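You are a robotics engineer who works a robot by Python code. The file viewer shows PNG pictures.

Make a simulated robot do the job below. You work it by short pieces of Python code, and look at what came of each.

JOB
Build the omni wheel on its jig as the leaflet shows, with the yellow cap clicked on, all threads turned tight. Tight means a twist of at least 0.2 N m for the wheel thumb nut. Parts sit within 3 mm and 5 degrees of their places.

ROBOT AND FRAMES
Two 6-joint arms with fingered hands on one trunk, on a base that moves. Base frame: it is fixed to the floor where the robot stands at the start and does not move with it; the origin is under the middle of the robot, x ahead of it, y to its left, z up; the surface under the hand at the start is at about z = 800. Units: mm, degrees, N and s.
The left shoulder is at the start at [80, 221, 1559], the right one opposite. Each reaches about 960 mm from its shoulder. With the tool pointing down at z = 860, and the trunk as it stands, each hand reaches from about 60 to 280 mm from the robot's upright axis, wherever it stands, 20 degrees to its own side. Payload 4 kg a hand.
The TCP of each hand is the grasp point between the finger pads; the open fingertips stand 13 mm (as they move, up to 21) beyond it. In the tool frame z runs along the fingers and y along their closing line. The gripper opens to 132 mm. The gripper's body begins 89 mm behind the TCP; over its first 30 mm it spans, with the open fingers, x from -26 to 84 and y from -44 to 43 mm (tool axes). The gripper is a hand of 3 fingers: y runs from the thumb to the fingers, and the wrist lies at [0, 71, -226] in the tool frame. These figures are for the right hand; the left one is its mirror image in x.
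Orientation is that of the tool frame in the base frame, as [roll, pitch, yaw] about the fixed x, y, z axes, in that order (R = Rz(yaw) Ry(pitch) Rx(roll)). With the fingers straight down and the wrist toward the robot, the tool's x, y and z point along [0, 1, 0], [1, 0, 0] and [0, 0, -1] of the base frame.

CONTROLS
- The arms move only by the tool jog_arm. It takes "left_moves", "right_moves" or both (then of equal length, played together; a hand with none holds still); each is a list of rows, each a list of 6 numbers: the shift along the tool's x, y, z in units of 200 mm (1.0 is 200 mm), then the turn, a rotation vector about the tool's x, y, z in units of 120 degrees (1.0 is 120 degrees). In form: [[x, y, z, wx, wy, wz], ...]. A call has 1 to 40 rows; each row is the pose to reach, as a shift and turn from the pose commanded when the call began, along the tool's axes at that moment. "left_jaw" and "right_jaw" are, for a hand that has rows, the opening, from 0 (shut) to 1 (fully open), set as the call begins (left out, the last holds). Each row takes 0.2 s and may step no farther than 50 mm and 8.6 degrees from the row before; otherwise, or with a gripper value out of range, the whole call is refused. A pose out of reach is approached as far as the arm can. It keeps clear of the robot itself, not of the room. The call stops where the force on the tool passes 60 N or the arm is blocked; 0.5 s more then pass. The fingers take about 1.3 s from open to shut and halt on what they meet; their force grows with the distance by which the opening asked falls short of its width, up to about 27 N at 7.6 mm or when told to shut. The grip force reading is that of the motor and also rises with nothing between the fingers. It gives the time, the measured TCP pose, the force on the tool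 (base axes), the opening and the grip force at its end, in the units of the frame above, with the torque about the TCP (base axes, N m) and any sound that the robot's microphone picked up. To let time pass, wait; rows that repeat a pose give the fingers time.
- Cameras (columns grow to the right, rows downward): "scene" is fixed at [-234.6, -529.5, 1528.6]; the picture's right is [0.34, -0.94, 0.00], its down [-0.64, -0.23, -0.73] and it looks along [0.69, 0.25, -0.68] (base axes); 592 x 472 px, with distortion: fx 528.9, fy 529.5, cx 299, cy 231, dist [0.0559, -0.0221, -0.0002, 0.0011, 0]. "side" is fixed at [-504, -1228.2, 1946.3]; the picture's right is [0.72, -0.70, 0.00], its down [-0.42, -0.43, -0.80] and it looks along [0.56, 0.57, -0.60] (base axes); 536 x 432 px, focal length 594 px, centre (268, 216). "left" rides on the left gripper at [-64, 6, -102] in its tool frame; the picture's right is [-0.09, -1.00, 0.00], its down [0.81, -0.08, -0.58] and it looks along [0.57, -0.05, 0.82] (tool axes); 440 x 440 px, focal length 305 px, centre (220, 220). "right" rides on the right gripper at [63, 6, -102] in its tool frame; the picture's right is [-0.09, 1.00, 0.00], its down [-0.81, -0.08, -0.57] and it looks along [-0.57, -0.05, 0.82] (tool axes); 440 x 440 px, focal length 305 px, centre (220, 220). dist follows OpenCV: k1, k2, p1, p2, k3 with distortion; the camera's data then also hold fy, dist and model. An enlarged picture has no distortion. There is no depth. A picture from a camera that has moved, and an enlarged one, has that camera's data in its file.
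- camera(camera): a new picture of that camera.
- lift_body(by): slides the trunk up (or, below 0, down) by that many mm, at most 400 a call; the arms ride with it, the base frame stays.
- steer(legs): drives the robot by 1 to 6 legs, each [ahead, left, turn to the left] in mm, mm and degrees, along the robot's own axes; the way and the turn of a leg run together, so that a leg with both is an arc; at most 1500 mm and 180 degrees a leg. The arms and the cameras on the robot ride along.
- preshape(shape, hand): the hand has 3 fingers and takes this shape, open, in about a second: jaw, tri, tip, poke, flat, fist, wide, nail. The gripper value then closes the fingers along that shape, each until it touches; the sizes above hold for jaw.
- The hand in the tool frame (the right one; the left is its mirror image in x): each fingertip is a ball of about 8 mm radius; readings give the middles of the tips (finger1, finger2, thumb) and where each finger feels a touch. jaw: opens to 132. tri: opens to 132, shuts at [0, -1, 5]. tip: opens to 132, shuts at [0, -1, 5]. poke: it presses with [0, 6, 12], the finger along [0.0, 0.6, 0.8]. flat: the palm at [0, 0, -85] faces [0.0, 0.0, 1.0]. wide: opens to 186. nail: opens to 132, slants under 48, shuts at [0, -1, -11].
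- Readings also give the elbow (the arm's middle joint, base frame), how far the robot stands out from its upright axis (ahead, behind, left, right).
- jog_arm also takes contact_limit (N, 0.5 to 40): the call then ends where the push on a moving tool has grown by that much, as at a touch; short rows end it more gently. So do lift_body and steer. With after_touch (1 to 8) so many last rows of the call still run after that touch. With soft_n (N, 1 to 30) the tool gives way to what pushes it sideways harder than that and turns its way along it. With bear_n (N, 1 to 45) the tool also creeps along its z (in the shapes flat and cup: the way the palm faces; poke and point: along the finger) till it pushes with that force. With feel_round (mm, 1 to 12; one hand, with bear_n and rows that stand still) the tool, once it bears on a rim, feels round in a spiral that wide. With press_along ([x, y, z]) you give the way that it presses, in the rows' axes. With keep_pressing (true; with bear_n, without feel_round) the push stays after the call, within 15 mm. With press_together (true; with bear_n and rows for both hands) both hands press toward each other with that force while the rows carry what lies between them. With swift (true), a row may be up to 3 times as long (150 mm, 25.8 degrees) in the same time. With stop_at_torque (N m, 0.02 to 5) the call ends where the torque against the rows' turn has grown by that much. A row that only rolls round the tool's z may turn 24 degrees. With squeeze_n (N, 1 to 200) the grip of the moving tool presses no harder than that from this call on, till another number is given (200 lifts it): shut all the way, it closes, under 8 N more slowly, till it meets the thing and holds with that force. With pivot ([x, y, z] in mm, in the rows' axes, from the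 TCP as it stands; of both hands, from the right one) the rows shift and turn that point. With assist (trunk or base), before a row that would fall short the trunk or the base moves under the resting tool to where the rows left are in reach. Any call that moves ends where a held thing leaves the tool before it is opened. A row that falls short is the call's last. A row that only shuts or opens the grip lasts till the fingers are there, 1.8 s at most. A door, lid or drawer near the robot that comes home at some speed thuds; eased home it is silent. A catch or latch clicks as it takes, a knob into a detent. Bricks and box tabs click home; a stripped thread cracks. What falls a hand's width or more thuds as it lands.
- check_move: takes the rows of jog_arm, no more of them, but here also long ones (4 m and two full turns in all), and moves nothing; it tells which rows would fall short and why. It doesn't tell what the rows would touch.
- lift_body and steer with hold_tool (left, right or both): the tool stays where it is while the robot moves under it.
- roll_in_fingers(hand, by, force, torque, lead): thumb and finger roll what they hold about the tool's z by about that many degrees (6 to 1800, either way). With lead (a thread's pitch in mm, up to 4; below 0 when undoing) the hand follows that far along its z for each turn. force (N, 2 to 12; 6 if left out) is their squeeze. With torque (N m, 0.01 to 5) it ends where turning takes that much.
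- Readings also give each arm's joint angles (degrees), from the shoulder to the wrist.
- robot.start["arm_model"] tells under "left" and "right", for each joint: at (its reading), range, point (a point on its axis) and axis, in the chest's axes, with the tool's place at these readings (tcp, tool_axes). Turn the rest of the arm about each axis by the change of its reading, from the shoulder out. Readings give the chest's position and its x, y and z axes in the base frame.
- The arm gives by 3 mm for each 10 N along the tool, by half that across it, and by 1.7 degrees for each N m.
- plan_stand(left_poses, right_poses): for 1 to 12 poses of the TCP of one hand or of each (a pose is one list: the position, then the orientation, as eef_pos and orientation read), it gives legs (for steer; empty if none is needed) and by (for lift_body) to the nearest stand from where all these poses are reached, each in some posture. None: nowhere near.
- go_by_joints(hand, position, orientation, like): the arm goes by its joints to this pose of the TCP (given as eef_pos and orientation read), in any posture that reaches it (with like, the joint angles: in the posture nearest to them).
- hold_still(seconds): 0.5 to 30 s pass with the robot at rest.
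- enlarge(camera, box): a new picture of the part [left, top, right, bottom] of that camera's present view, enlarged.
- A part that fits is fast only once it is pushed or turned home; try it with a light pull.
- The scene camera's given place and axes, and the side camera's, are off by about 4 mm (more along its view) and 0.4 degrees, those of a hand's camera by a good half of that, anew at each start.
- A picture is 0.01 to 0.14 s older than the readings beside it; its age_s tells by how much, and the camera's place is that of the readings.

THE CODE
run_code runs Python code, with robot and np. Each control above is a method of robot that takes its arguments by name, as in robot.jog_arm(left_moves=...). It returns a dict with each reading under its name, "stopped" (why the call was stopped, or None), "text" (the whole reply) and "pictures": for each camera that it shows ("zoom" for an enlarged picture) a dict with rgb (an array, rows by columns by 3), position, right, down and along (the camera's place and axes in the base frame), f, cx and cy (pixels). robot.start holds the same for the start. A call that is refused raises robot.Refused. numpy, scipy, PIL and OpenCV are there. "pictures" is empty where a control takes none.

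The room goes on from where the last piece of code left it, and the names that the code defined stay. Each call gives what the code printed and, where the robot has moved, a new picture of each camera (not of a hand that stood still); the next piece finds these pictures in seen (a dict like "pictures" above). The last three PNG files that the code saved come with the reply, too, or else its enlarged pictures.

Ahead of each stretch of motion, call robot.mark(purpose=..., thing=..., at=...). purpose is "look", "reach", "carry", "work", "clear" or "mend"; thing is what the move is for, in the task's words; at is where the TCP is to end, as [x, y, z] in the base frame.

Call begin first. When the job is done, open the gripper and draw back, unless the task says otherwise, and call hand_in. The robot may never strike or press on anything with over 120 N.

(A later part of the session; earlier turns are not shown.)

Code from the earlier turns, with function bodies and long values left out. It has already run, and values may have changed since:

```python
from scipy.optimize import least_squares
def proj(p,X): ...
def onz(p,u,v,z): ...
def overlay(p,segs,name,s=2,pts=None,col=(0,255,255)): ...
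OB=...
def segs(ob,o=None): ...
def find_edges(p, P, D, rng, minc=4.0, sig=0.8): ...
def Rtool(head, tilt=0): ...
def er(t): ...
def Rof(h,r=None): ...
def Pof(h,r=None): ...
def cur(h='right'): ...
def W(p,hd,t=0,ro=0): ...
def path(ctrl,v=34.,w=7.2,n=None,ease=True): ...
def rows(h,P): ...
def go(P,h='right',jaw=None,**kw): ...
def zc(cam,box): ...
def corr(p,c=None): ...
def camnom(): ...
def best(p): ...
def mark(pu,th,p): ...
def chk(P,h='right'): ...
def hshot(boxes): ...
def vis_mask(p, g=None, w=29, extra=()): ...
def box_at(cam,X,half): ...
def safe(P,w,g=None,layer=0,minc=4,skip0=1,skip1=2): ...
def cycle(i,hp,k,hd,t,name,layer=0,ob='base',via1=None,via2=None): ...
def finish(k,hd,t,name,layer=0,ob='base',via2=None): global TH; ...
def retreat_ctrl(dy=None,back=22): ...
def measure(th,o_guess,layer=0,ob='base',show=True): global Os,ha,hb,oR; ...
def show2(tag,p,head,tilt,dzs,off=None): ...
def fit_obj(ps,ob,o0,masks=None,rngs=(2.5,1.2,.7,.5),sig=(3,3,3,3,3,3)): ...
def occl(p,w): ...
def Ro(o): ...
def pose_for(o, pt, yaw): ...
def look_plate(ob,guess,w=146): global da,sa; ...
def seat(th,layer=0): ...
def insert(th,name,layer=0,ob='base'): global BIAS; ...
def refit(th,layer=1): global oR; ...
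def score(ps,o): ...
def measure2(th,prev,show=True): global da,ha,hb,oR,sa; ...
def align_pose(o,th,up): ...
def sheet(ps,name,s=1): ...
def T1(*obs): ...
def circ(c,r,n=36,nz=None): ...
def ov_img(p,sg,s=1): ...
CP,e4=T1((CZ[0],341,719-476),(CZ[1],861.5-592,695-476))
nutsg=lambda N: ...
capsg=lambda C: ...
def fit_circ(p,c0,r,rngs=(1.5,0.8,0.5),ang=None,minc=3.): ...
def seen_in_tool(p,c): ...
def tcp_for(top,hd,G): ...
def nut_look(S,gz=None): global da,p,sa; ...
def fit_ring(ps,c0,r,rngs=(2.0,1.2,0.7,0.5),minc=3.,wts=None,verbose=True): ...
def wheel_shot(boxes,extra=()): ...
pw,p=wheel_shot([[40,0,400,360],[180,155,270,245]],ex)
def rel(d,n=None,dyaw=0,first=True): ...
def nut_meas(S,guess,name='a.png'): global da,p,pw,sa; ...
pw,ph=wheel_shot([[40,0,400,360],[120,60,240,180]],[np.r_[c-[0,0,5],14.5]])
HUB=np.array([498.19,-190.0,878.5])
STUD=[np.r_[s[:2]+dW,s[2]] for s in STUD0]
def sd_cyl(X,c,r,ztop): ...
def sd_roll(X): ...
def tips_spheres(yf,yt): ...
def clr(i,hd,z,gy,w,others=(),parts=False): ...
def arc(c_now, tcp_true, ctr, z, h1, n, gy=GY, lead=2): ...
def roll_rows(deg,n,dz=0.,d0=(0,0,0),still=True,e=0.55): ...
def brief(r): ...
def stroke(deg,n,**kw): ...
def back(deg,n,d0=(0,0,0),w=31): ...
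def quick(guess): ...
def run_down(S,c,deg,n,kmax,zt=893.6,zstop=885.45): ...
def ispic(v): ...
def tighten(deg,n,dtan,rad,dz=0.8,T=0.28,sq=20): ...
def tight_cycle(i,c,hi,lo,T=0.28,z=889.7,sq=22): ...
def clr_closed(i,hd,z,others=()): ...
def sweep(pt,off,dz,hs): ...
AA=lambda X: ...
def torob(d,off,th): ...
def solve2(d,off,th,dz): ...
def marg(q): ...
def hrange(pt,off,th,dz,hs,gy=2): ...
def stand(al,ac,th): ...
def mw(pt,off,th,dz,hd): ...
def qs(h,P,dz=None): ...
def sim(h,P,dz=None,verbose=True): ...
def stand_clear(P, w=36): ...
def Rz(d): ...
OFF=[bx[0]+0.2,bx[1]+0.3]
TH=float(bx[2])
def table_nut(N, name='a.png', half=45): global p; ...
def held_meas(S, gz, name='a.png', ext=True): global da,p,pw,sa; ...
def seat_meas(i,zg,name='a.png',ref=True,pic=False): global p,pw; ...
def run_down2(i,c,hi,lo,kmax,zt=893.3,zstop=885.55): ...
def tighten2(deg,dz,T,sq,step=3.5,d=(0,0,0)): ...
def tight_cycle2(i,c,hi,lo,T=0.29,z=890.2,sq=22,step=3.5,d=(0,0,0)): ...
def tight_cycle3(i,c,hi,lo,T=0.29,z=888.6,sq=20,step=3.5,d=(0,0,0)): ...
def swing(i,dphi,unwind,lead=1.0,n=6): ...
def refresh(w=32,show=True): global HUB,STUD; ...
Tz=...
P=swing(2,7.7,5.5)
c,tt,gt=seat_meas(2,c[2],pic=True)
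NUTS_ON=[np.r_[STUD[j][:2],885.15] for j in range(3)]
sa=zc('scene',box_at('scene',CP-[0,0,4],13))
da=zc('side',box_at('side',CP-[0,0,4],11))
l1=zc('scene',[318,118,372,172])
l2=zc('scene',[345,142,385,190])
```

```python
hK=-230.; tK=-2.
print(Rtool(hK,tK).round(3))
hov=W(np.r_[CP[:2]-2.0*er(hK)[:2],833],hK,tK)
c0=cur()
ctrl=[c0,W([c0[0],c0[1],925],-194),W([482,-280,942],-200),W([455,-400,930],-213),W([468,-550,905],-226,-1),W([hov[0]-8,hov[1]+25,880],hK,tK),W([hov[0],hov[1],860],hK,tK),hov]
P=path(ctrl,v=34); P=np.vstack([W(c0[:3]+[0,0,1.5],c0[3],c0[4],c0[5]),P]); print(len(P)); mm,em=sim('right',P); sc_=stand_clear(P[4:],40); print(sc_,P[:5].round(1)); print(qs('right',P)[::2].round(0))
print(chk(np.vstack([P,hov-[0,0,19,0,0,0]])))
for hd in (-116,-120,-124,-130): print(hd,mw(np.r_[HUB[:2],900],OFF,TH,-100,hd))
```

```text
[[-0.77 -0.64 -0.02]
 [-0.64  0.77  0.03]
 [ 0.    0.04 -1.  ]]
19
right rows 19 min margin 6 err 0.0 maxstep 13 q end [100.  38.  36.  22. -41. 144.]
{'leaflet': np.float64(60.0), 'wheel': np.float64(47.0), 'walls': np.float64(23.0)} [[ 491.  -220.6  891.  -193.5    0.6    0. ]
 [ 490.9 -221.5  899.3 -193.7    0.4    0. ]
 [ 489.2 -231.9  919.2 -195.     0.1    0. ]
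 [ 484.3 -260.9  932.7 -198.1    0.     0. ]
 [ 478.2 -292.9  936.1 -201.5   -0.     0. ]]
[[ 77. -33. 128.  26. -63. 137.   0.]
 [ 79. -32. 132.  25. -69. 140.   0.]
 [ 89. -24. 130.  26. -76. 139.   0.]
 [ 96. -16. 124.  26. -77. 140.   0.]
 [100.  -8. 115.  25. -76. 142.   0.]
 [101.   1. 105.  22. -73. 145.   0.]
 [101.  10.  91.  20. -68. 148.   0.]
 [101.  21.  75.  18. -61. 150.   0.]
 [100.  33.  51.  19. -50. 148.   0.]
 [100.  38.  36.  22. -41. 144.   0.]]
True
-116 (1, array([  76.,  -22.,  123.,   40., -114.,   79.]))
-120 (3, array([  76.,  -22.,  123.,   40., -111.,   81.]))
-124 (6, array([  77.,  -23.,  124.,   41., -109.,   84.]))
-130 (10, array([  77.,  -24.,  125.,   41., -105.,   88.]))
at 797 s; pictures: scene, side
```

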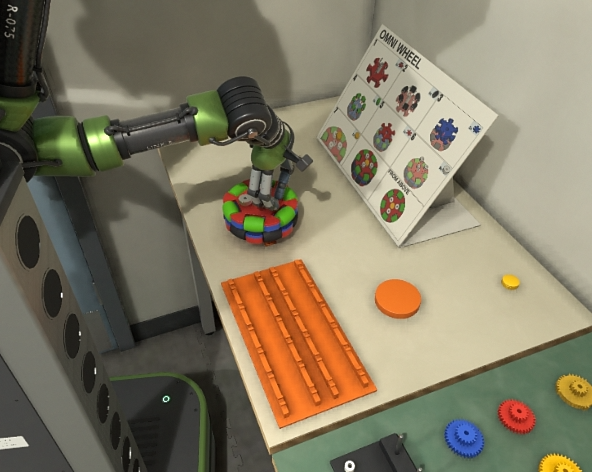

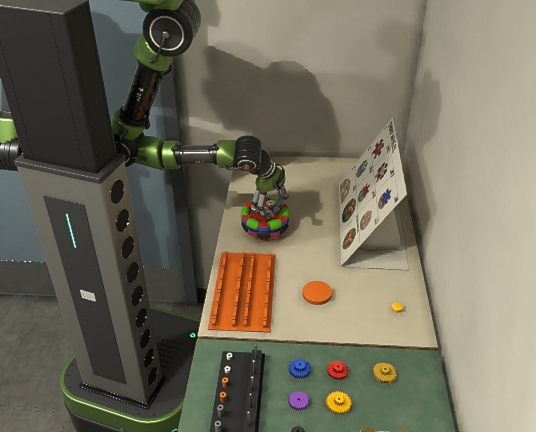

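```python
mark('reach','yellow cap',CP+[0,0,6])
go(P,jaw=38/132)
RC=14.65
def fit_cap(p,c0,rngs=(2.5,1.5,.8,.5),H=9.46):
    # outline of the flat top; only the half that faces away from the camera is a clean silhouette, the near half is a shading edge
    c=np.array(c0,float); a=np.radians(np.arange(0,360,4.)); U=np.stack([np.cos(a),np.sin(a),0*a],1); D=np.stack([-np.sin(a),np.cos(a),0*a],1); q=corr(p)
    v=(c-q['position']); v[2]=0; v/=np.linalg.norm(v); far=U@v>0.1; near=U@v<-0.1; dz=np.where(near,-H,0.)[:,None]*np.array([0,0,1.])
    for rg in rngs:
        sc=q['f']/((c-q['position'])@q['along']); X=c+RC*U+dz
        ok,uv,nn=find_edges(p,X,D,max(1.5,rg*sc),minc=3.); ok&=far|near
        im=p['rgb'].astype(float); yel=lambda w: (lambda s: (s[:,0]-s[:,2])/(s[:,0]+s[:,2]+1))(im[np.clip(w[:,1].astype(int),0,im.shape[0]-1),np.clip(w[:,0].astype(int),0,im.shape[1]-1)])
        ok&=np.abs(yel(uv+nn*4)-yel(uv-nn*4))>0.15
        if p.get('mask') is not None: ok&=p['mask'](X,None)
        f=lambda x: np.r_[((proj(q,(np.r_[x[:2],c[2]]+x[2]*U+dz)[ok])-uv[ok])*nn[ok]).sum(1)/sc,(x[2]-RC)*1]
        s=least_squares(f,np.r_[c[:2],RC],loss='soft_l1',f_scale=0.15); c[:2]=s.x[:2]
    return c,s.x[2],int(ok.sum()),float(np.median(np.abs(s.fun)))
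capsg=lambda C: circ(C,RC)+circ(C-[0,0,9.46],RC)
def table_cap(name='a.png',half=52):
    global p
    p0,=hshot([[0,0,440,440]]); im=p0['rgb'].astype(float); m=(im[...,0]>60)&(im[...,2]<0.4*im[...,0])&(im[...,1]>0.55*im[...,0]); m[:100]=0; m[300:]=0; m[:,:150]=0; m[:,300:]=0
    vv,uu=np.nonzero(m); u=np.array([uu.mean()+.5,vv.mean()+.5]); g=onz(corr(p0),u[0],u[1],CP[2]-4.7)+[0,0,4.7]
    p,=hshot([[int(u[0]-half),int(u[1]-half),int(u[0]+half),int(u[1]+half)]])
    cc,r_,n,e=fit_cap(p,g); gt=seen_in_tool(p,cc); print('cap in tool',gt,'r',round(r_,2),n,round(e,3),'true tcp',CP-Rof('right')@gt)
    overlay(p,capsg(cc),name); return gt
gt=table_cap()
o2=refresh(38)
sa=zc('scene',box_at('scene',HUB,24)); da=zc('side',box_at('side',HUB,18))
hb_=fit_ring([sa,da],HUB,10.85,rngs=(1.5,1,.6,.5)); print('hub',hb_-HUB)
for j in (0,1,2): print('nut',j,fit_ring([sa,da],np.r_[STUD[j][:2],885.1],3.4)-STUD[j])
```

```text
t 802.1 stop None | pose [ 520.6 -681.   831.1 -229.2   -2.1    0.1] F [0.6, -1.1, 0.1] T [-0.03, 0.02, 0.01] w 39.1 g 0.0 tips [[11.7, 27.2, 5.0], [-12.0, 26.6, 4.4], [0.2, -28.3, 3.9]]
cap in tool [ 3.82  7.14 22.62] r 14.85 78 0.026 true tcp [ 520.8  -679.62  831.79]
plate [ 498.1  -189.68  871.19   12.13    0.07   -0.04] [265, 265] turned 0.47
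ring [ 498.7  -189.55  878.5 ] 10.91 [('scene', array([0.01, 0.01]), 72), ('side', array([-0.01, -0.01]), 68)]
hub [ 0.04  0.31 -0.  ]
ring [ 528.06 -183.41  885.16] 3.37 [('scene', array([0.01, 0.01]), 72), ('side', array([-0.02, -0.01]), 72)]
nut 0 [0.07 0.15 2.56]
ring [ 478.73 -167.19  885.21] 3.38 [('scene', array([0.02, 0.01]), 72), ('side', array([-0.03, -0.02]), 72)]
nut 1 [0.19 0.43 2.61]
ring [ 489.32 -218.01  885.18] 3.39 [('scene', array([0.01, 0.01]), 72), ('side', array([-0.02, -0.01]), 72)]
nut 2 [-0.14  0.4   2.58]
at 802 s; pictures: scene, right, side, a.png, b.png
```

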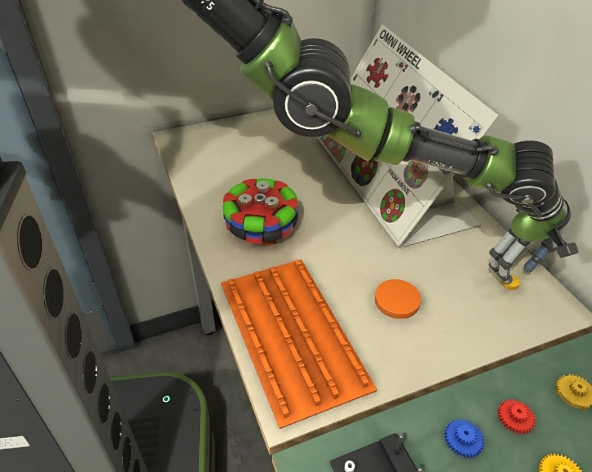

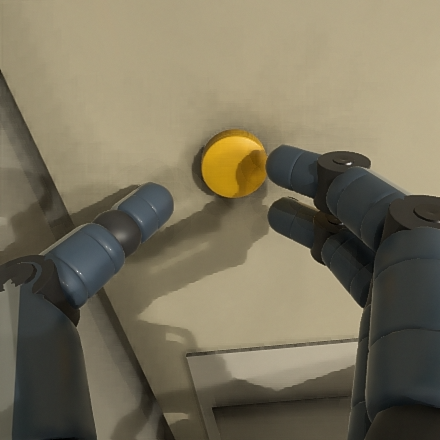

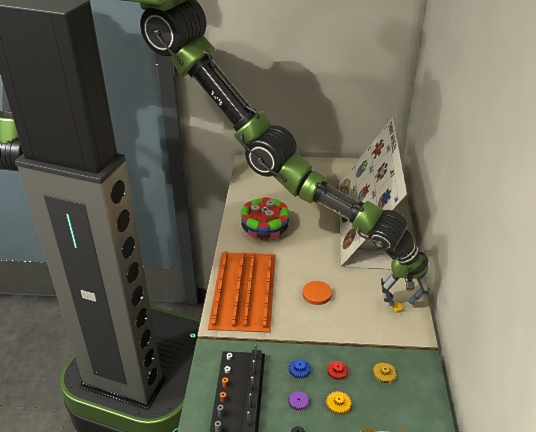

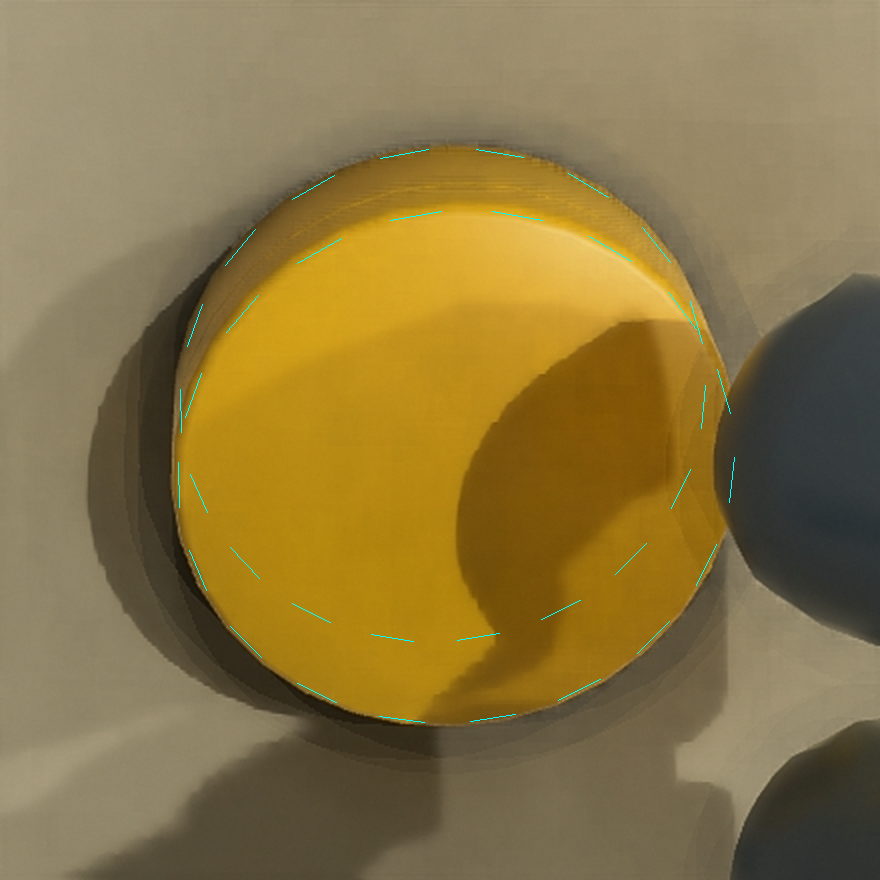

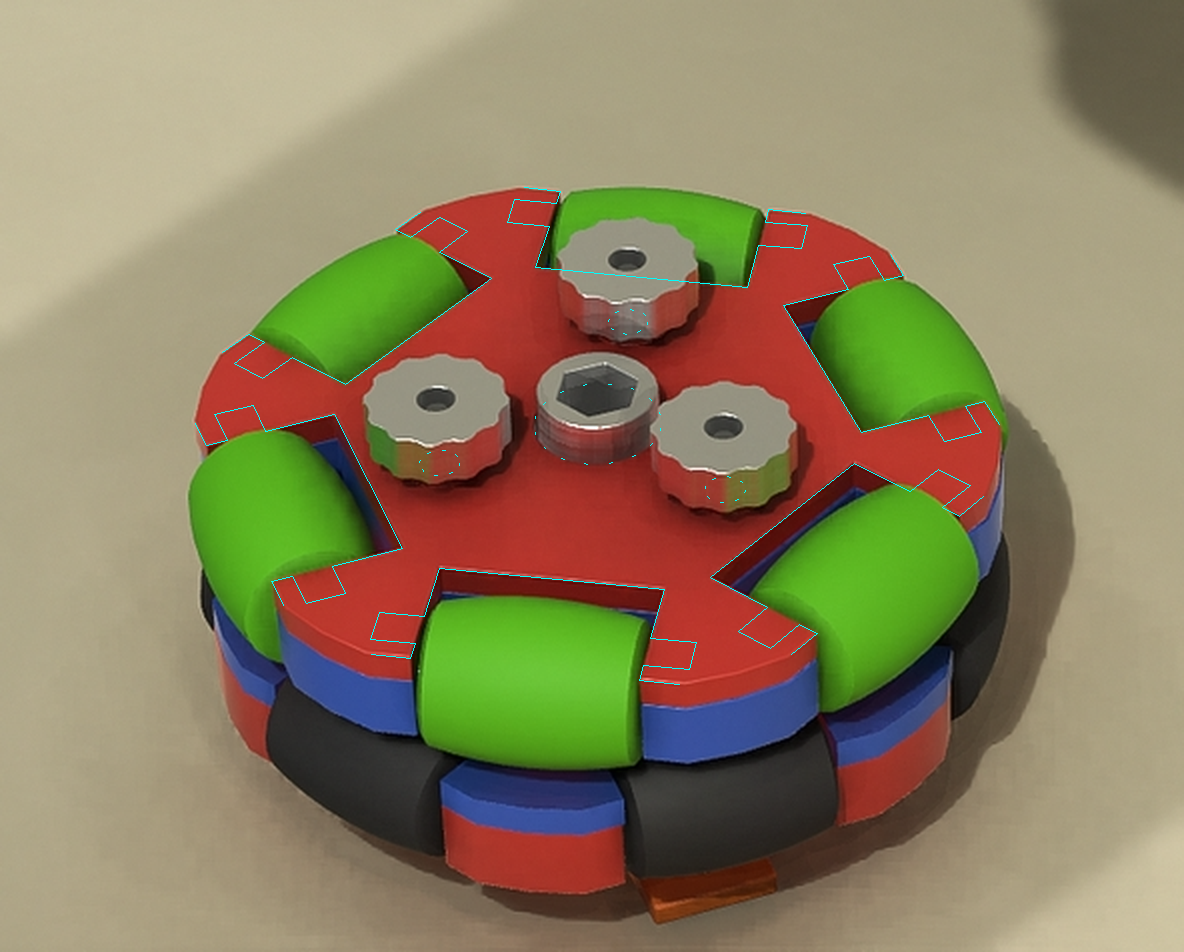

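```python
HUBT=hb_.copy()
d=Rof('right')@(np.array([4.0,7.1,22.1])-np.array([0,2.0,6.5])); print(d)
c0=cur(); t=c0.copy(); t[:3]+=d; m=t.copy(); m[2]=c0[2]-3
go(path([c0,m,m-[0,0,3,0,0,0],t],v=3.),contact_limit=2)
gt=table_cap()
sa=zc('scene',box_at('scene',CP,18)); da=zc('side',box_at('side',CP,15)); sheet([ov_img(q,capsg(CP)) for q in (sa,da)],'b.png')
```

```text
[ -6.75   1.66 -15.4 ]
t 804.3 stop None | pose [ 512.8 -676.9  817.6 -229.2   -2.1    0.1] F [1.1, 0.6, 0.0] T [-0.01, 0.0, -0.05] w 39.1 g 0.0 tips [[11.7, 27.2, 5.0], [-12.0, 26.6, 4.4], [0.2, -28.3, 3.9]]
cap in tool [-0.66  1.23  7.19] r 14.84 81 0.032 true tcp [ 513.15 -677.66  816.6 ]
at 804 s; pictures: scene, right, side, a.png, b.png
```

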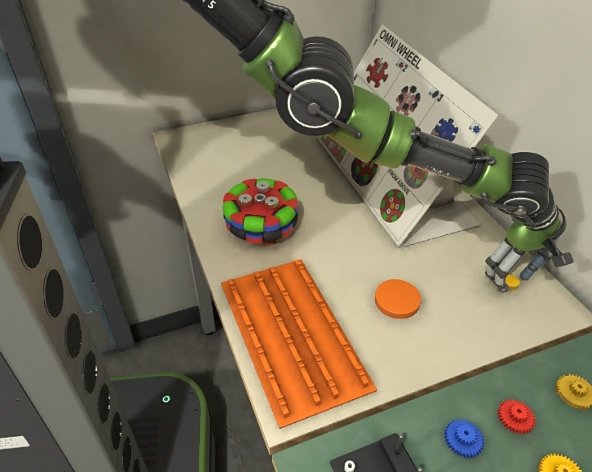

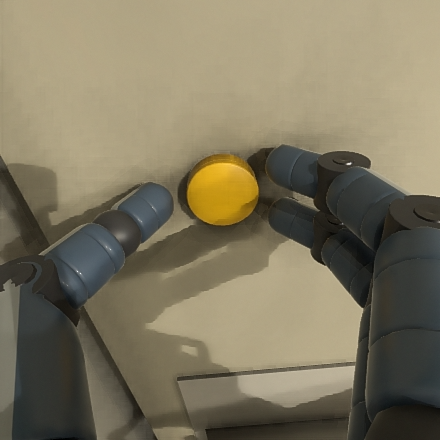

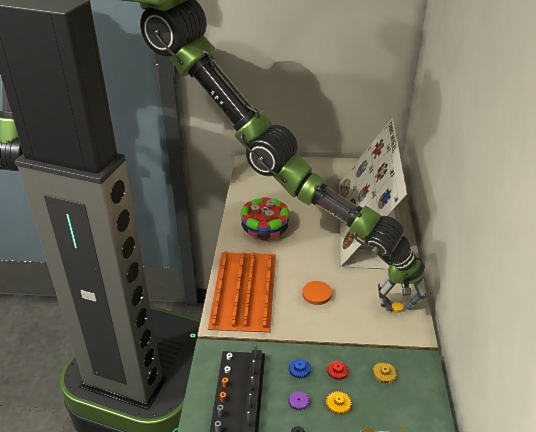

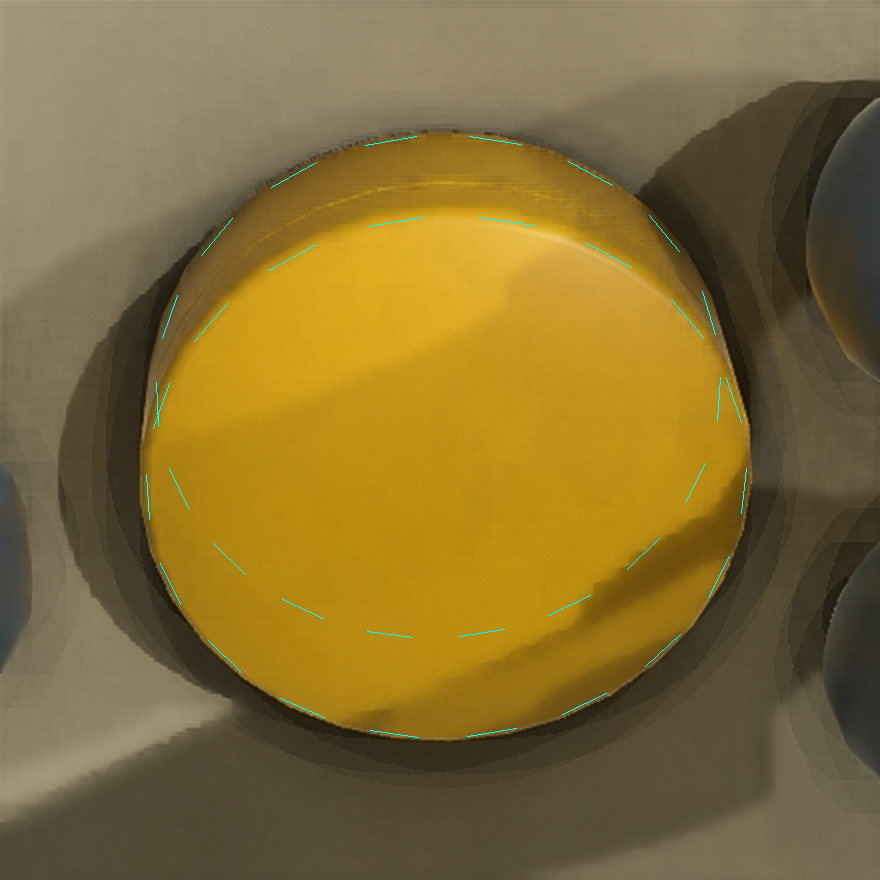

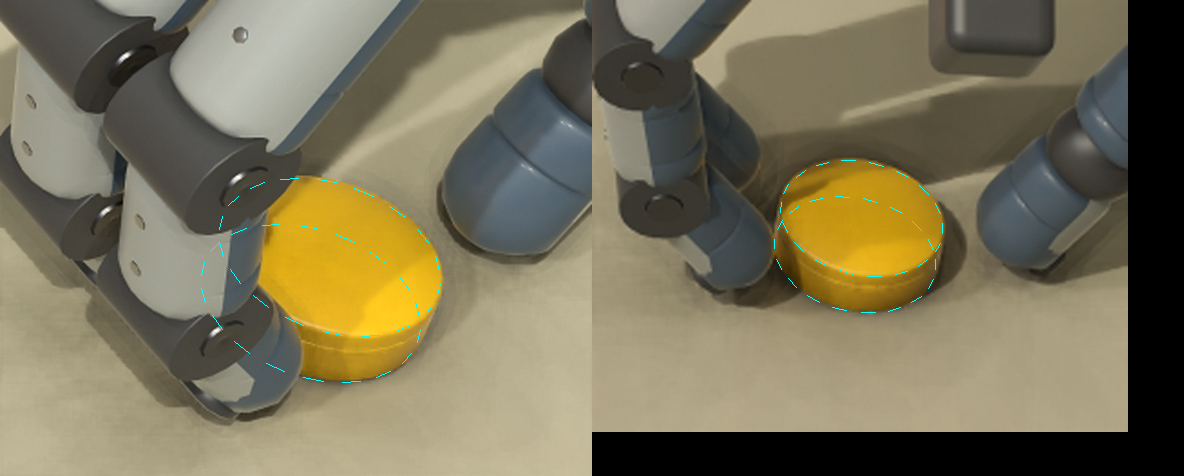

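```python
R=[[-0.3/200,-0.3/200,0.9/200,0,0,0],[-0.6/200,-0.6/200,1.8/200,0,0,0],[-0.6/200,-0.6/200,1.8/200,0,0,0]]
r=brief(robot.jog_arm(right_moves=R,right_jaw=0.0,squeeze_n=4)); print(r['right_fingertips'],r.get('right_touch'),r.get('right_mean force'))
gt=table_cap()
sa=zc('scene',box_at('scene',CP,18)); da=zc('side',box_at('side',CP,15)); sheet([ov_img(q,capsg(CP)) for q in (sa,da)],'b.png')
```

```text
t 805.8 |  [ 512.5 -675.7  816.1 -229.2   -2.1    0.1] F [0.4, 0.0, 1.7] T [-0.01, -0.06, 0.02] w 21.9 g 3.4 []
[[12.3, 17.3, 4.8], [-11.6, 18.1, 5.1], [0.1, -20.2, 4.2]] [[7.6, 12.9, 6.9], [-7.5, 14.7, 6.1], [0.5, -15.7, 7.2]] None
cap in tool [-0.32  0.92  5.49] r 14.76 60 0.031 true tcp [ 513.17 -677.17  814.91]
at 806 s; pictures: scene, right, side, a.png, b.png
```

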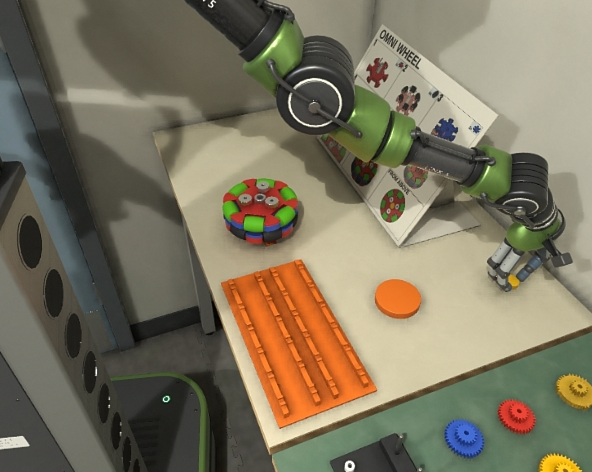

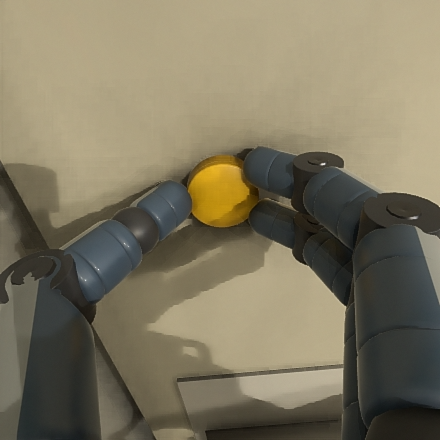

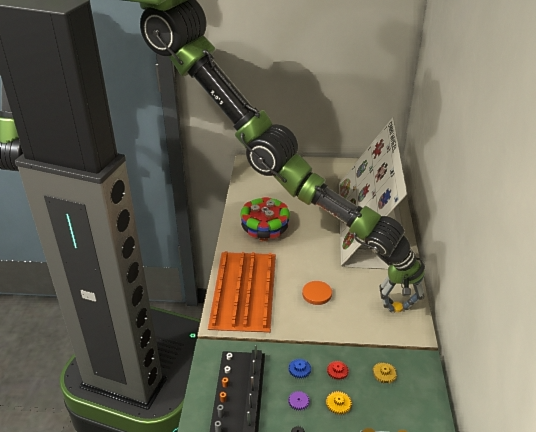

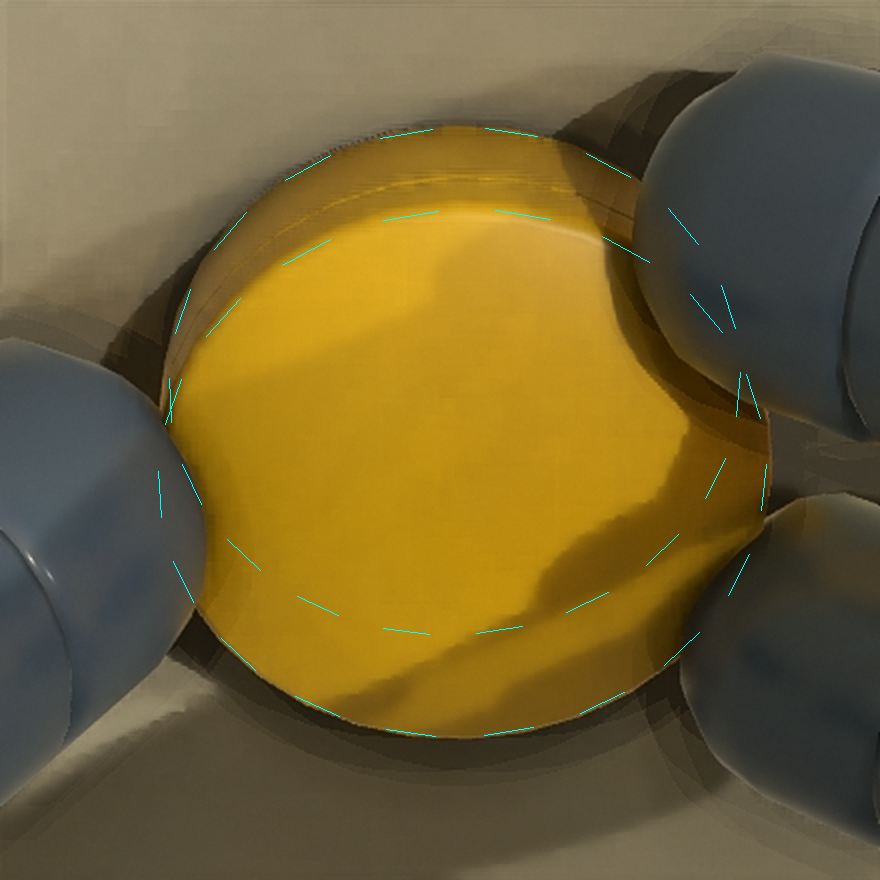

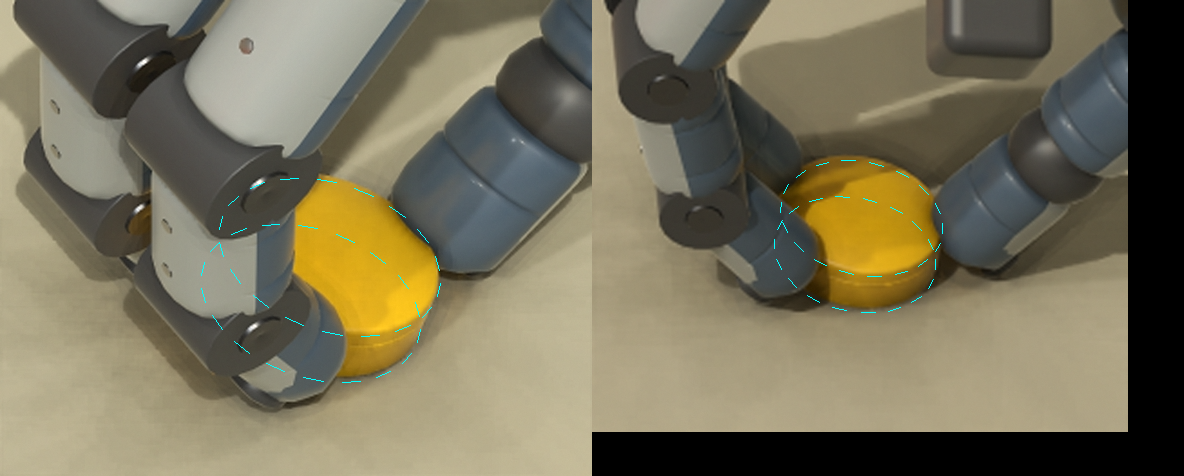

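```python
def cap_in_hand(gz,name='a.png'):
    global p
    p,=hshot([[168,140,276,248]]); t=p['position']+Rof('right')@(np.array([-0.3,1.0,gz])-camnom())
    p['mask']=vis_mask(p,None,22)
    p['mask']=None
    cc,r_,n,e=fit_cap(p,t,rngs=(1.5,.8,.5)); gt=seen_in_tool(p,cc); print('cap in tool',gt,'r',round(r_,3),n,round(e,3)); overlay(p,capsg(cc),name); return gt
g0=cap_in_hand(6.2,'c.png')
mark('carry','yellow cap onto the hub',np.r_[HUBT[:2],900])
c0=cur(); go(path([c0,c0+[0,0,16,0,0,0]],v=6))
g1=cap_in_hand(6.2)
sa=zc('scene',box_at('scene',CP+[0,0,12],20)); da=zc('side',box_at('side',CP+[0,0,12],17)); t=Pof('right')+Rof('right')@g1; sheet([ov_img(q,capsg(t)) for q in (sa,da)],'b.png')
```

```text
cap in tool [-0.76  0.92  6.2 ] r 14.866 60 0.028
t 807.3 stop None | pose [ 513.6 -676.4  831.  -229.2   -2.1    0.1] F [0.0, -0.8, -0.2] T [0.02, -0.02, 0.03] w 22.0 g 3.7 tips [[12.3, 17.3, 4.8], [-11.6, 18.1, 5.1], [0.1, -20.2, 4.2]]
    ['right_touch: [[8.0, 13.0, 7.2], [-8.0, 13.5, 6.1], [-0.2, -13.0, 6.2]]']
cap in tool [-0.82  1.04  6.2 ] r 14.859 60 0.027
at 807 s; pictures: scene, right, side, c.png, a.png, b.png
```

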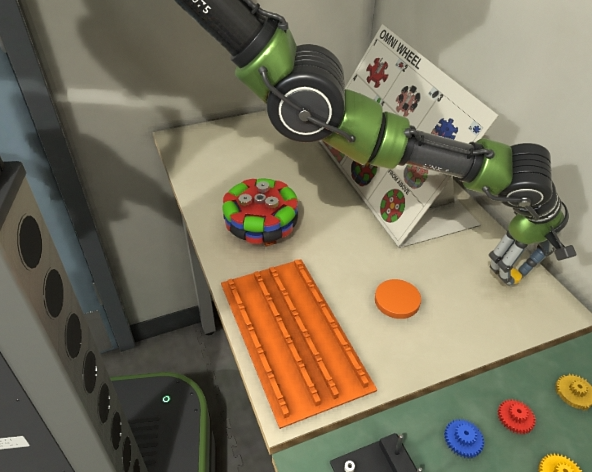

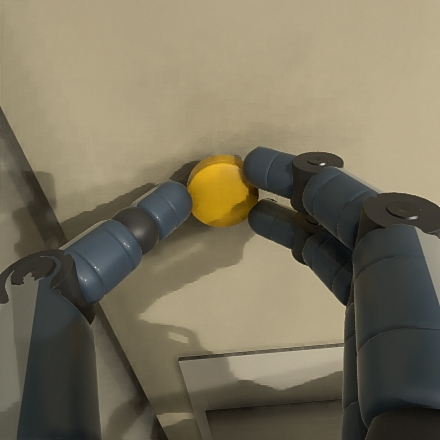

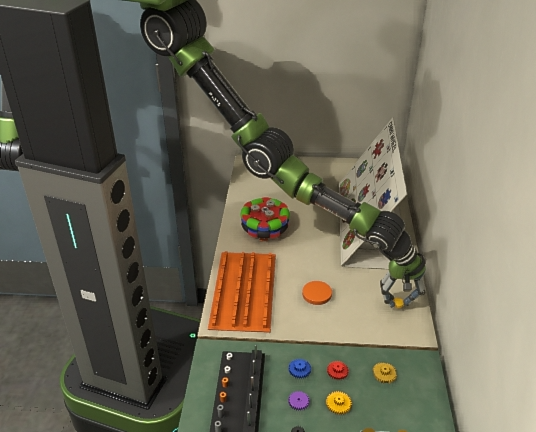

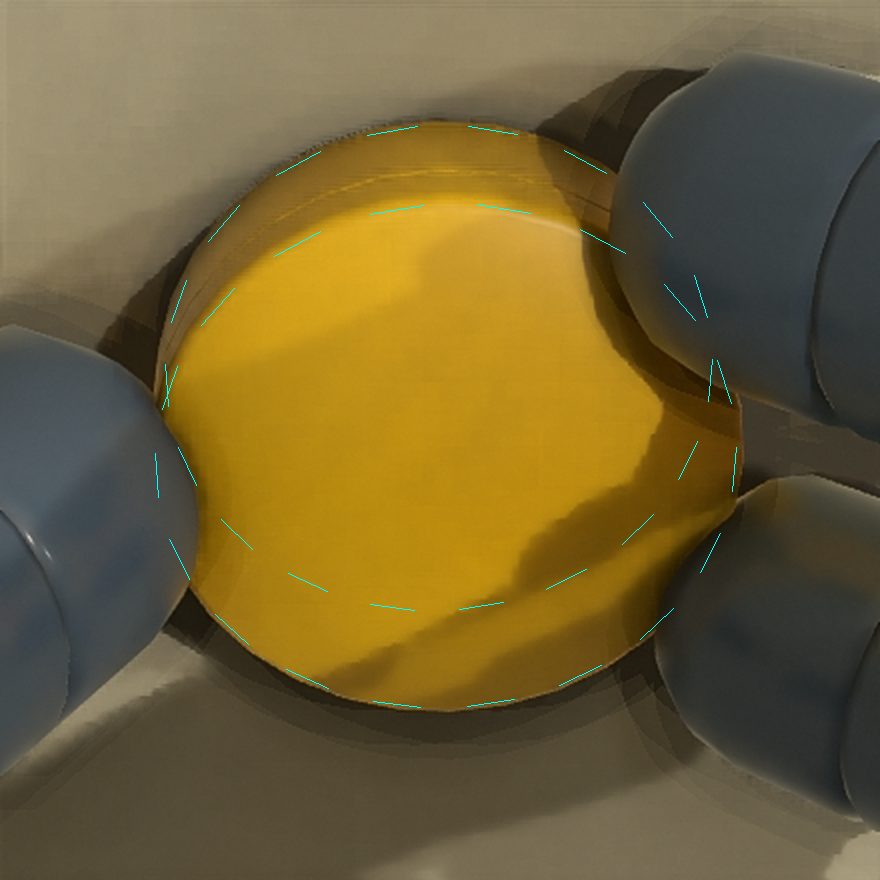

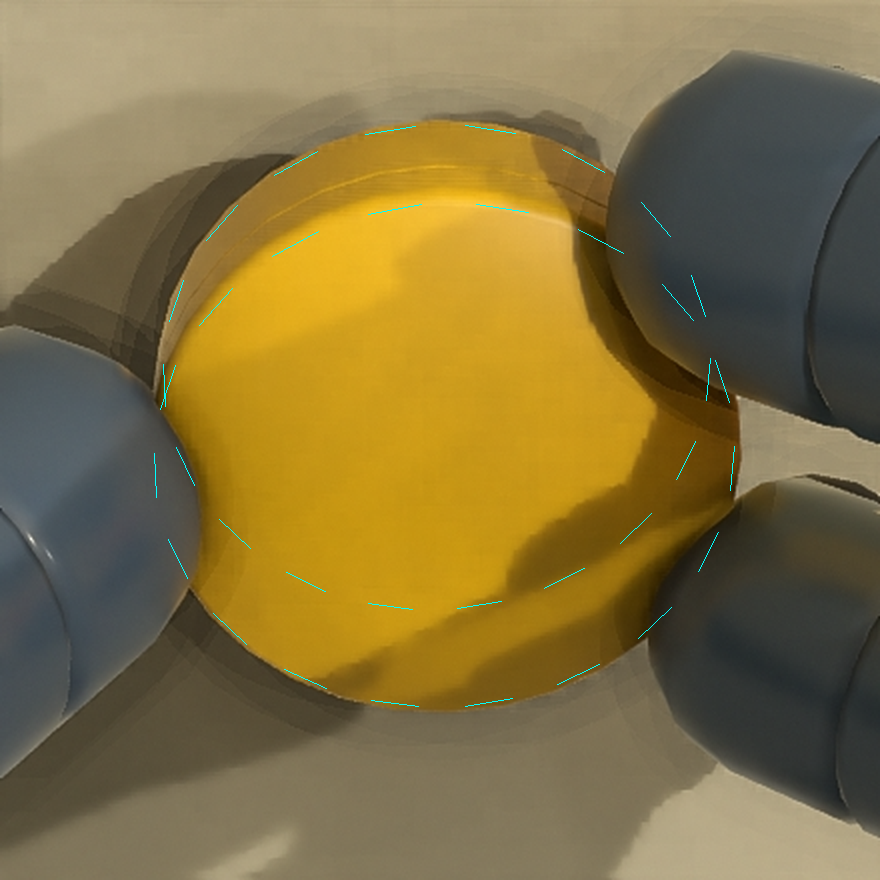

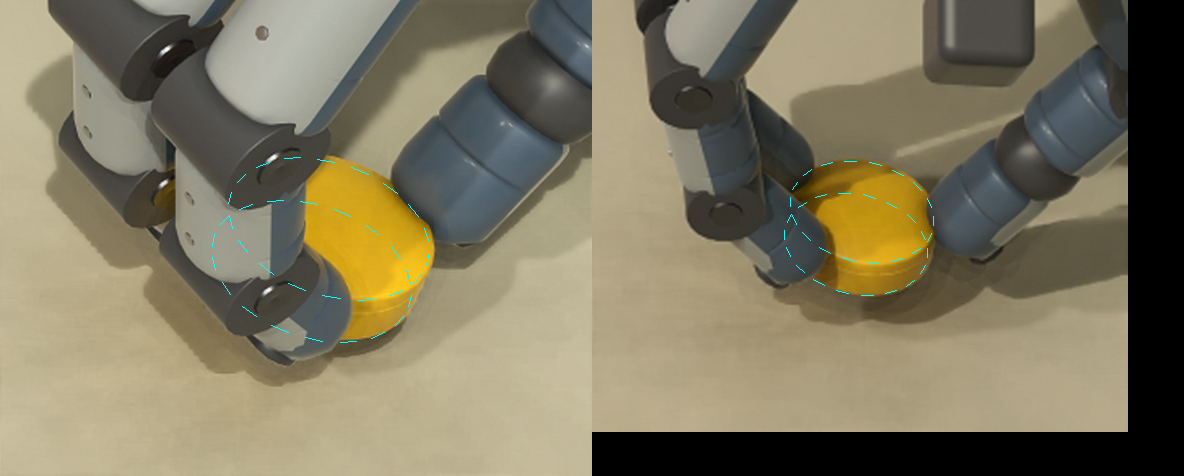

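```python
GC=np.array([-0.7,1.0,6.3]); hH=-205.
hov=W(np.r_[HUBT[:2],904.0]-Rtool(hH,-2.1)@GC,hH,-2.1); print(hov)
c0=cur()
ctrl=[c0,W([c0[0]-3,c0[1]+8,865],-229,-2.1),W([470,-560,900],-226,-2.1),W([458,-400,925],-215,-2.1),W([hov[0]-10,hov[1]-70,942],-207,-2.1),W([hov[0],hov[1]-2,930],hH,-2.1),hov]
P=path(ctrl,v=34); mm,em=sim('right',P); sc_=stand_clear(P[:-2],22); print(len(P),sc_,P[-5:].round(1))
def cap_meas(gz=6.3,name='a.png'):
    global p,pw,sa,da
    t=Pof('right')+Rof('right')@GC
    ex=[np.r_[t-[0,0,5],16]]+[np.r_[x-[0,0,5],14.5] for x in NUTS_ON]
    pw,p=wheel_shot([[40,0,400,360],[168,140,276,248]],ex); tt=best(p); t=tt+Rof('right')@np.r_[GC[:2],gz]
    cc,r_,n,e=fit_cap(p,t,rngs=(2,1.2,.7,.5)); gt=Rof('right').T@(cc-tt)
    print('cap - hub',(cc-HUBT).round(2),'bottom',round(cc[2]-9.46,1),'in tool',gt,'r',round(r_,2),n,'tcp',tt)
    sa=zc('scene',box_at('scene',cc-[0,0,8],20)); da=zc('side',box_at('side',cc-[0,0,8],16))
    for q_ in (sa,da):
        try:
            c2,r2,n2,e2=fit_cap(q_,cc,rngs=(1.5,1,.7)); print('   ',q_['cam'],(c2-HUBT).round(2),round(r2,2),n2)
        except Exception as ex_: print(ex_)
    sheet([ov_img(q,capsg(cc)+circ(HUBT,11)) for q in (sa,da,p)]+[ov_img(pw,list(segs('top2',OB['top2'])))],name)
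    return cc,tt
if chk(np.vstack([P,hov-[0,0,12,0,0,0]])):
    r=go(P); cc,tt=cap_meas()
```

```text
[ 499.52 -190.71  910.26 -205.     -2.1     0.  ]
right rows 18 min margin -4 err 0.0 maxstep 13 q end [ 62. -35. 133.   7. -60. 168.]
18 {'leaflet': np.float64(56.0), 'wheel': np.float64(28.0), 'walls': np.float64(31.0)} [[ 484.4 -278.8  936.1 -208.4   -2.1    0. ]
 [ 490.6 -246.3  935.5 -206.9   -2.1    0. ]
 [ 496.1 -214.2  930.5 -205.7   -2.1    0. ]
 [ 499.1 -194.5  919.3 -205.1   -2.1    0. ]
 [ 499.5 -190.7  910.3 -205.    -2.1    0. ]]
right hand would fall short: row 17, 18, 19 (row 17: the arm would meet the robot's body; short by 18.0 mm and 0.0 degrees; no clear posture reaches the last pose from here; it does with the base 100.0 mm ahead and 0.0 to the left; it does with the tool turned by [14.0, 5.0, 0.0] degrees about the base axes; with assist the robot looks for a place from which the rows are in reach)
right fingertips at the last pose, as now bent (base frame): [[480.0, -194.0, 894.0], [489.0, -172.0, 894.0], [519.0, -199.0, 893.0]]
at 807 s; pictures: scene, side
```

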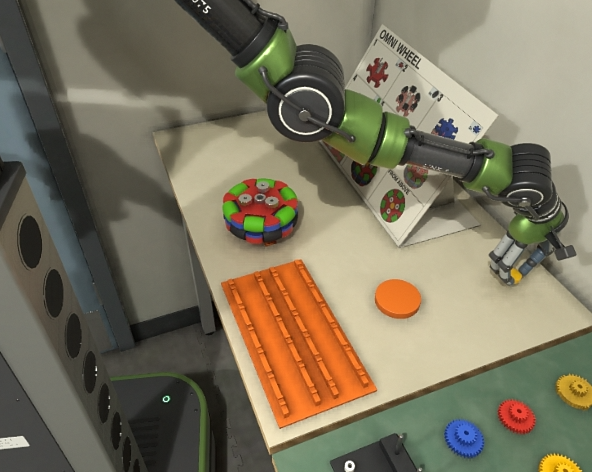

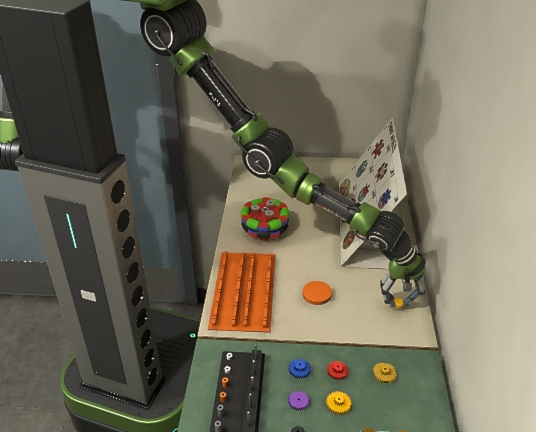

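```python
for hH in (-197.,-194.,-190.,-186.):
    hov=W(np.r_[HUBT[:2],904.0]-Rtool(hH,-2.1)@GC,hH,-2.1)
    ctrl=[c0,W([c0[0]-3,c0[1]+8,865],-229,-2.1),W([470,-560,900],-226,-2.1),W([460,-400,925],-211,-2.1),W([hov[0]-10,hov[1]-70,942],hH-2,-2.1),W([hov[0],hov[1]-2,930],hH,-2.1),hov]
    P=path(ctrl,v=34)
    ok=robot.check_move(right_moves=rows('right',np.vstack([P,hov+[-6,6,-18,0,0,0]])))['text'].startswith('every'); print(hH,ok)
    if ok: break
if ok:
    sim('right',P); r=go(P); cc,tt=cap_meas()
```

```text
-197.0 False
-194.0 False
-190.0 False
-186.0 True
right rows 18 min margin 6 err 0.0 maxstep 13 q end [ 68. -33. 132.  23. -68. 141.]
t 812.3 stop None | pose [ 502.7 -190.4  910.6 -186.2   -2.2   -0. ] F [-0.7, -0.6, 0.3] T [0.05, 0.02, 0.02] w 21.9 g 4.0 tips [[12.3, 17.3, 4.8], [-11.6, 18.1, 5.1], [0.1, -20.2, 4.2]]
    ['right_touch: [[8.7, 12.8, 7.6], [-8.7, 13.1, 6.9], [-0.2, -12.6, 5.4]]']
cap - hub [ 3.1  -0.88 26.14] bottom 895.2 in tool [-0.62  0.61  6.29] r 14.63 36 tcp [ 502.58 -191.14  910.89]
    scene [ 2.68 -0.72 26.14] 14.67 36
    side [ 3.04 -1.29 26.14] 14.09 36
at 812 s; pictures: scene, right, side, a.png
```

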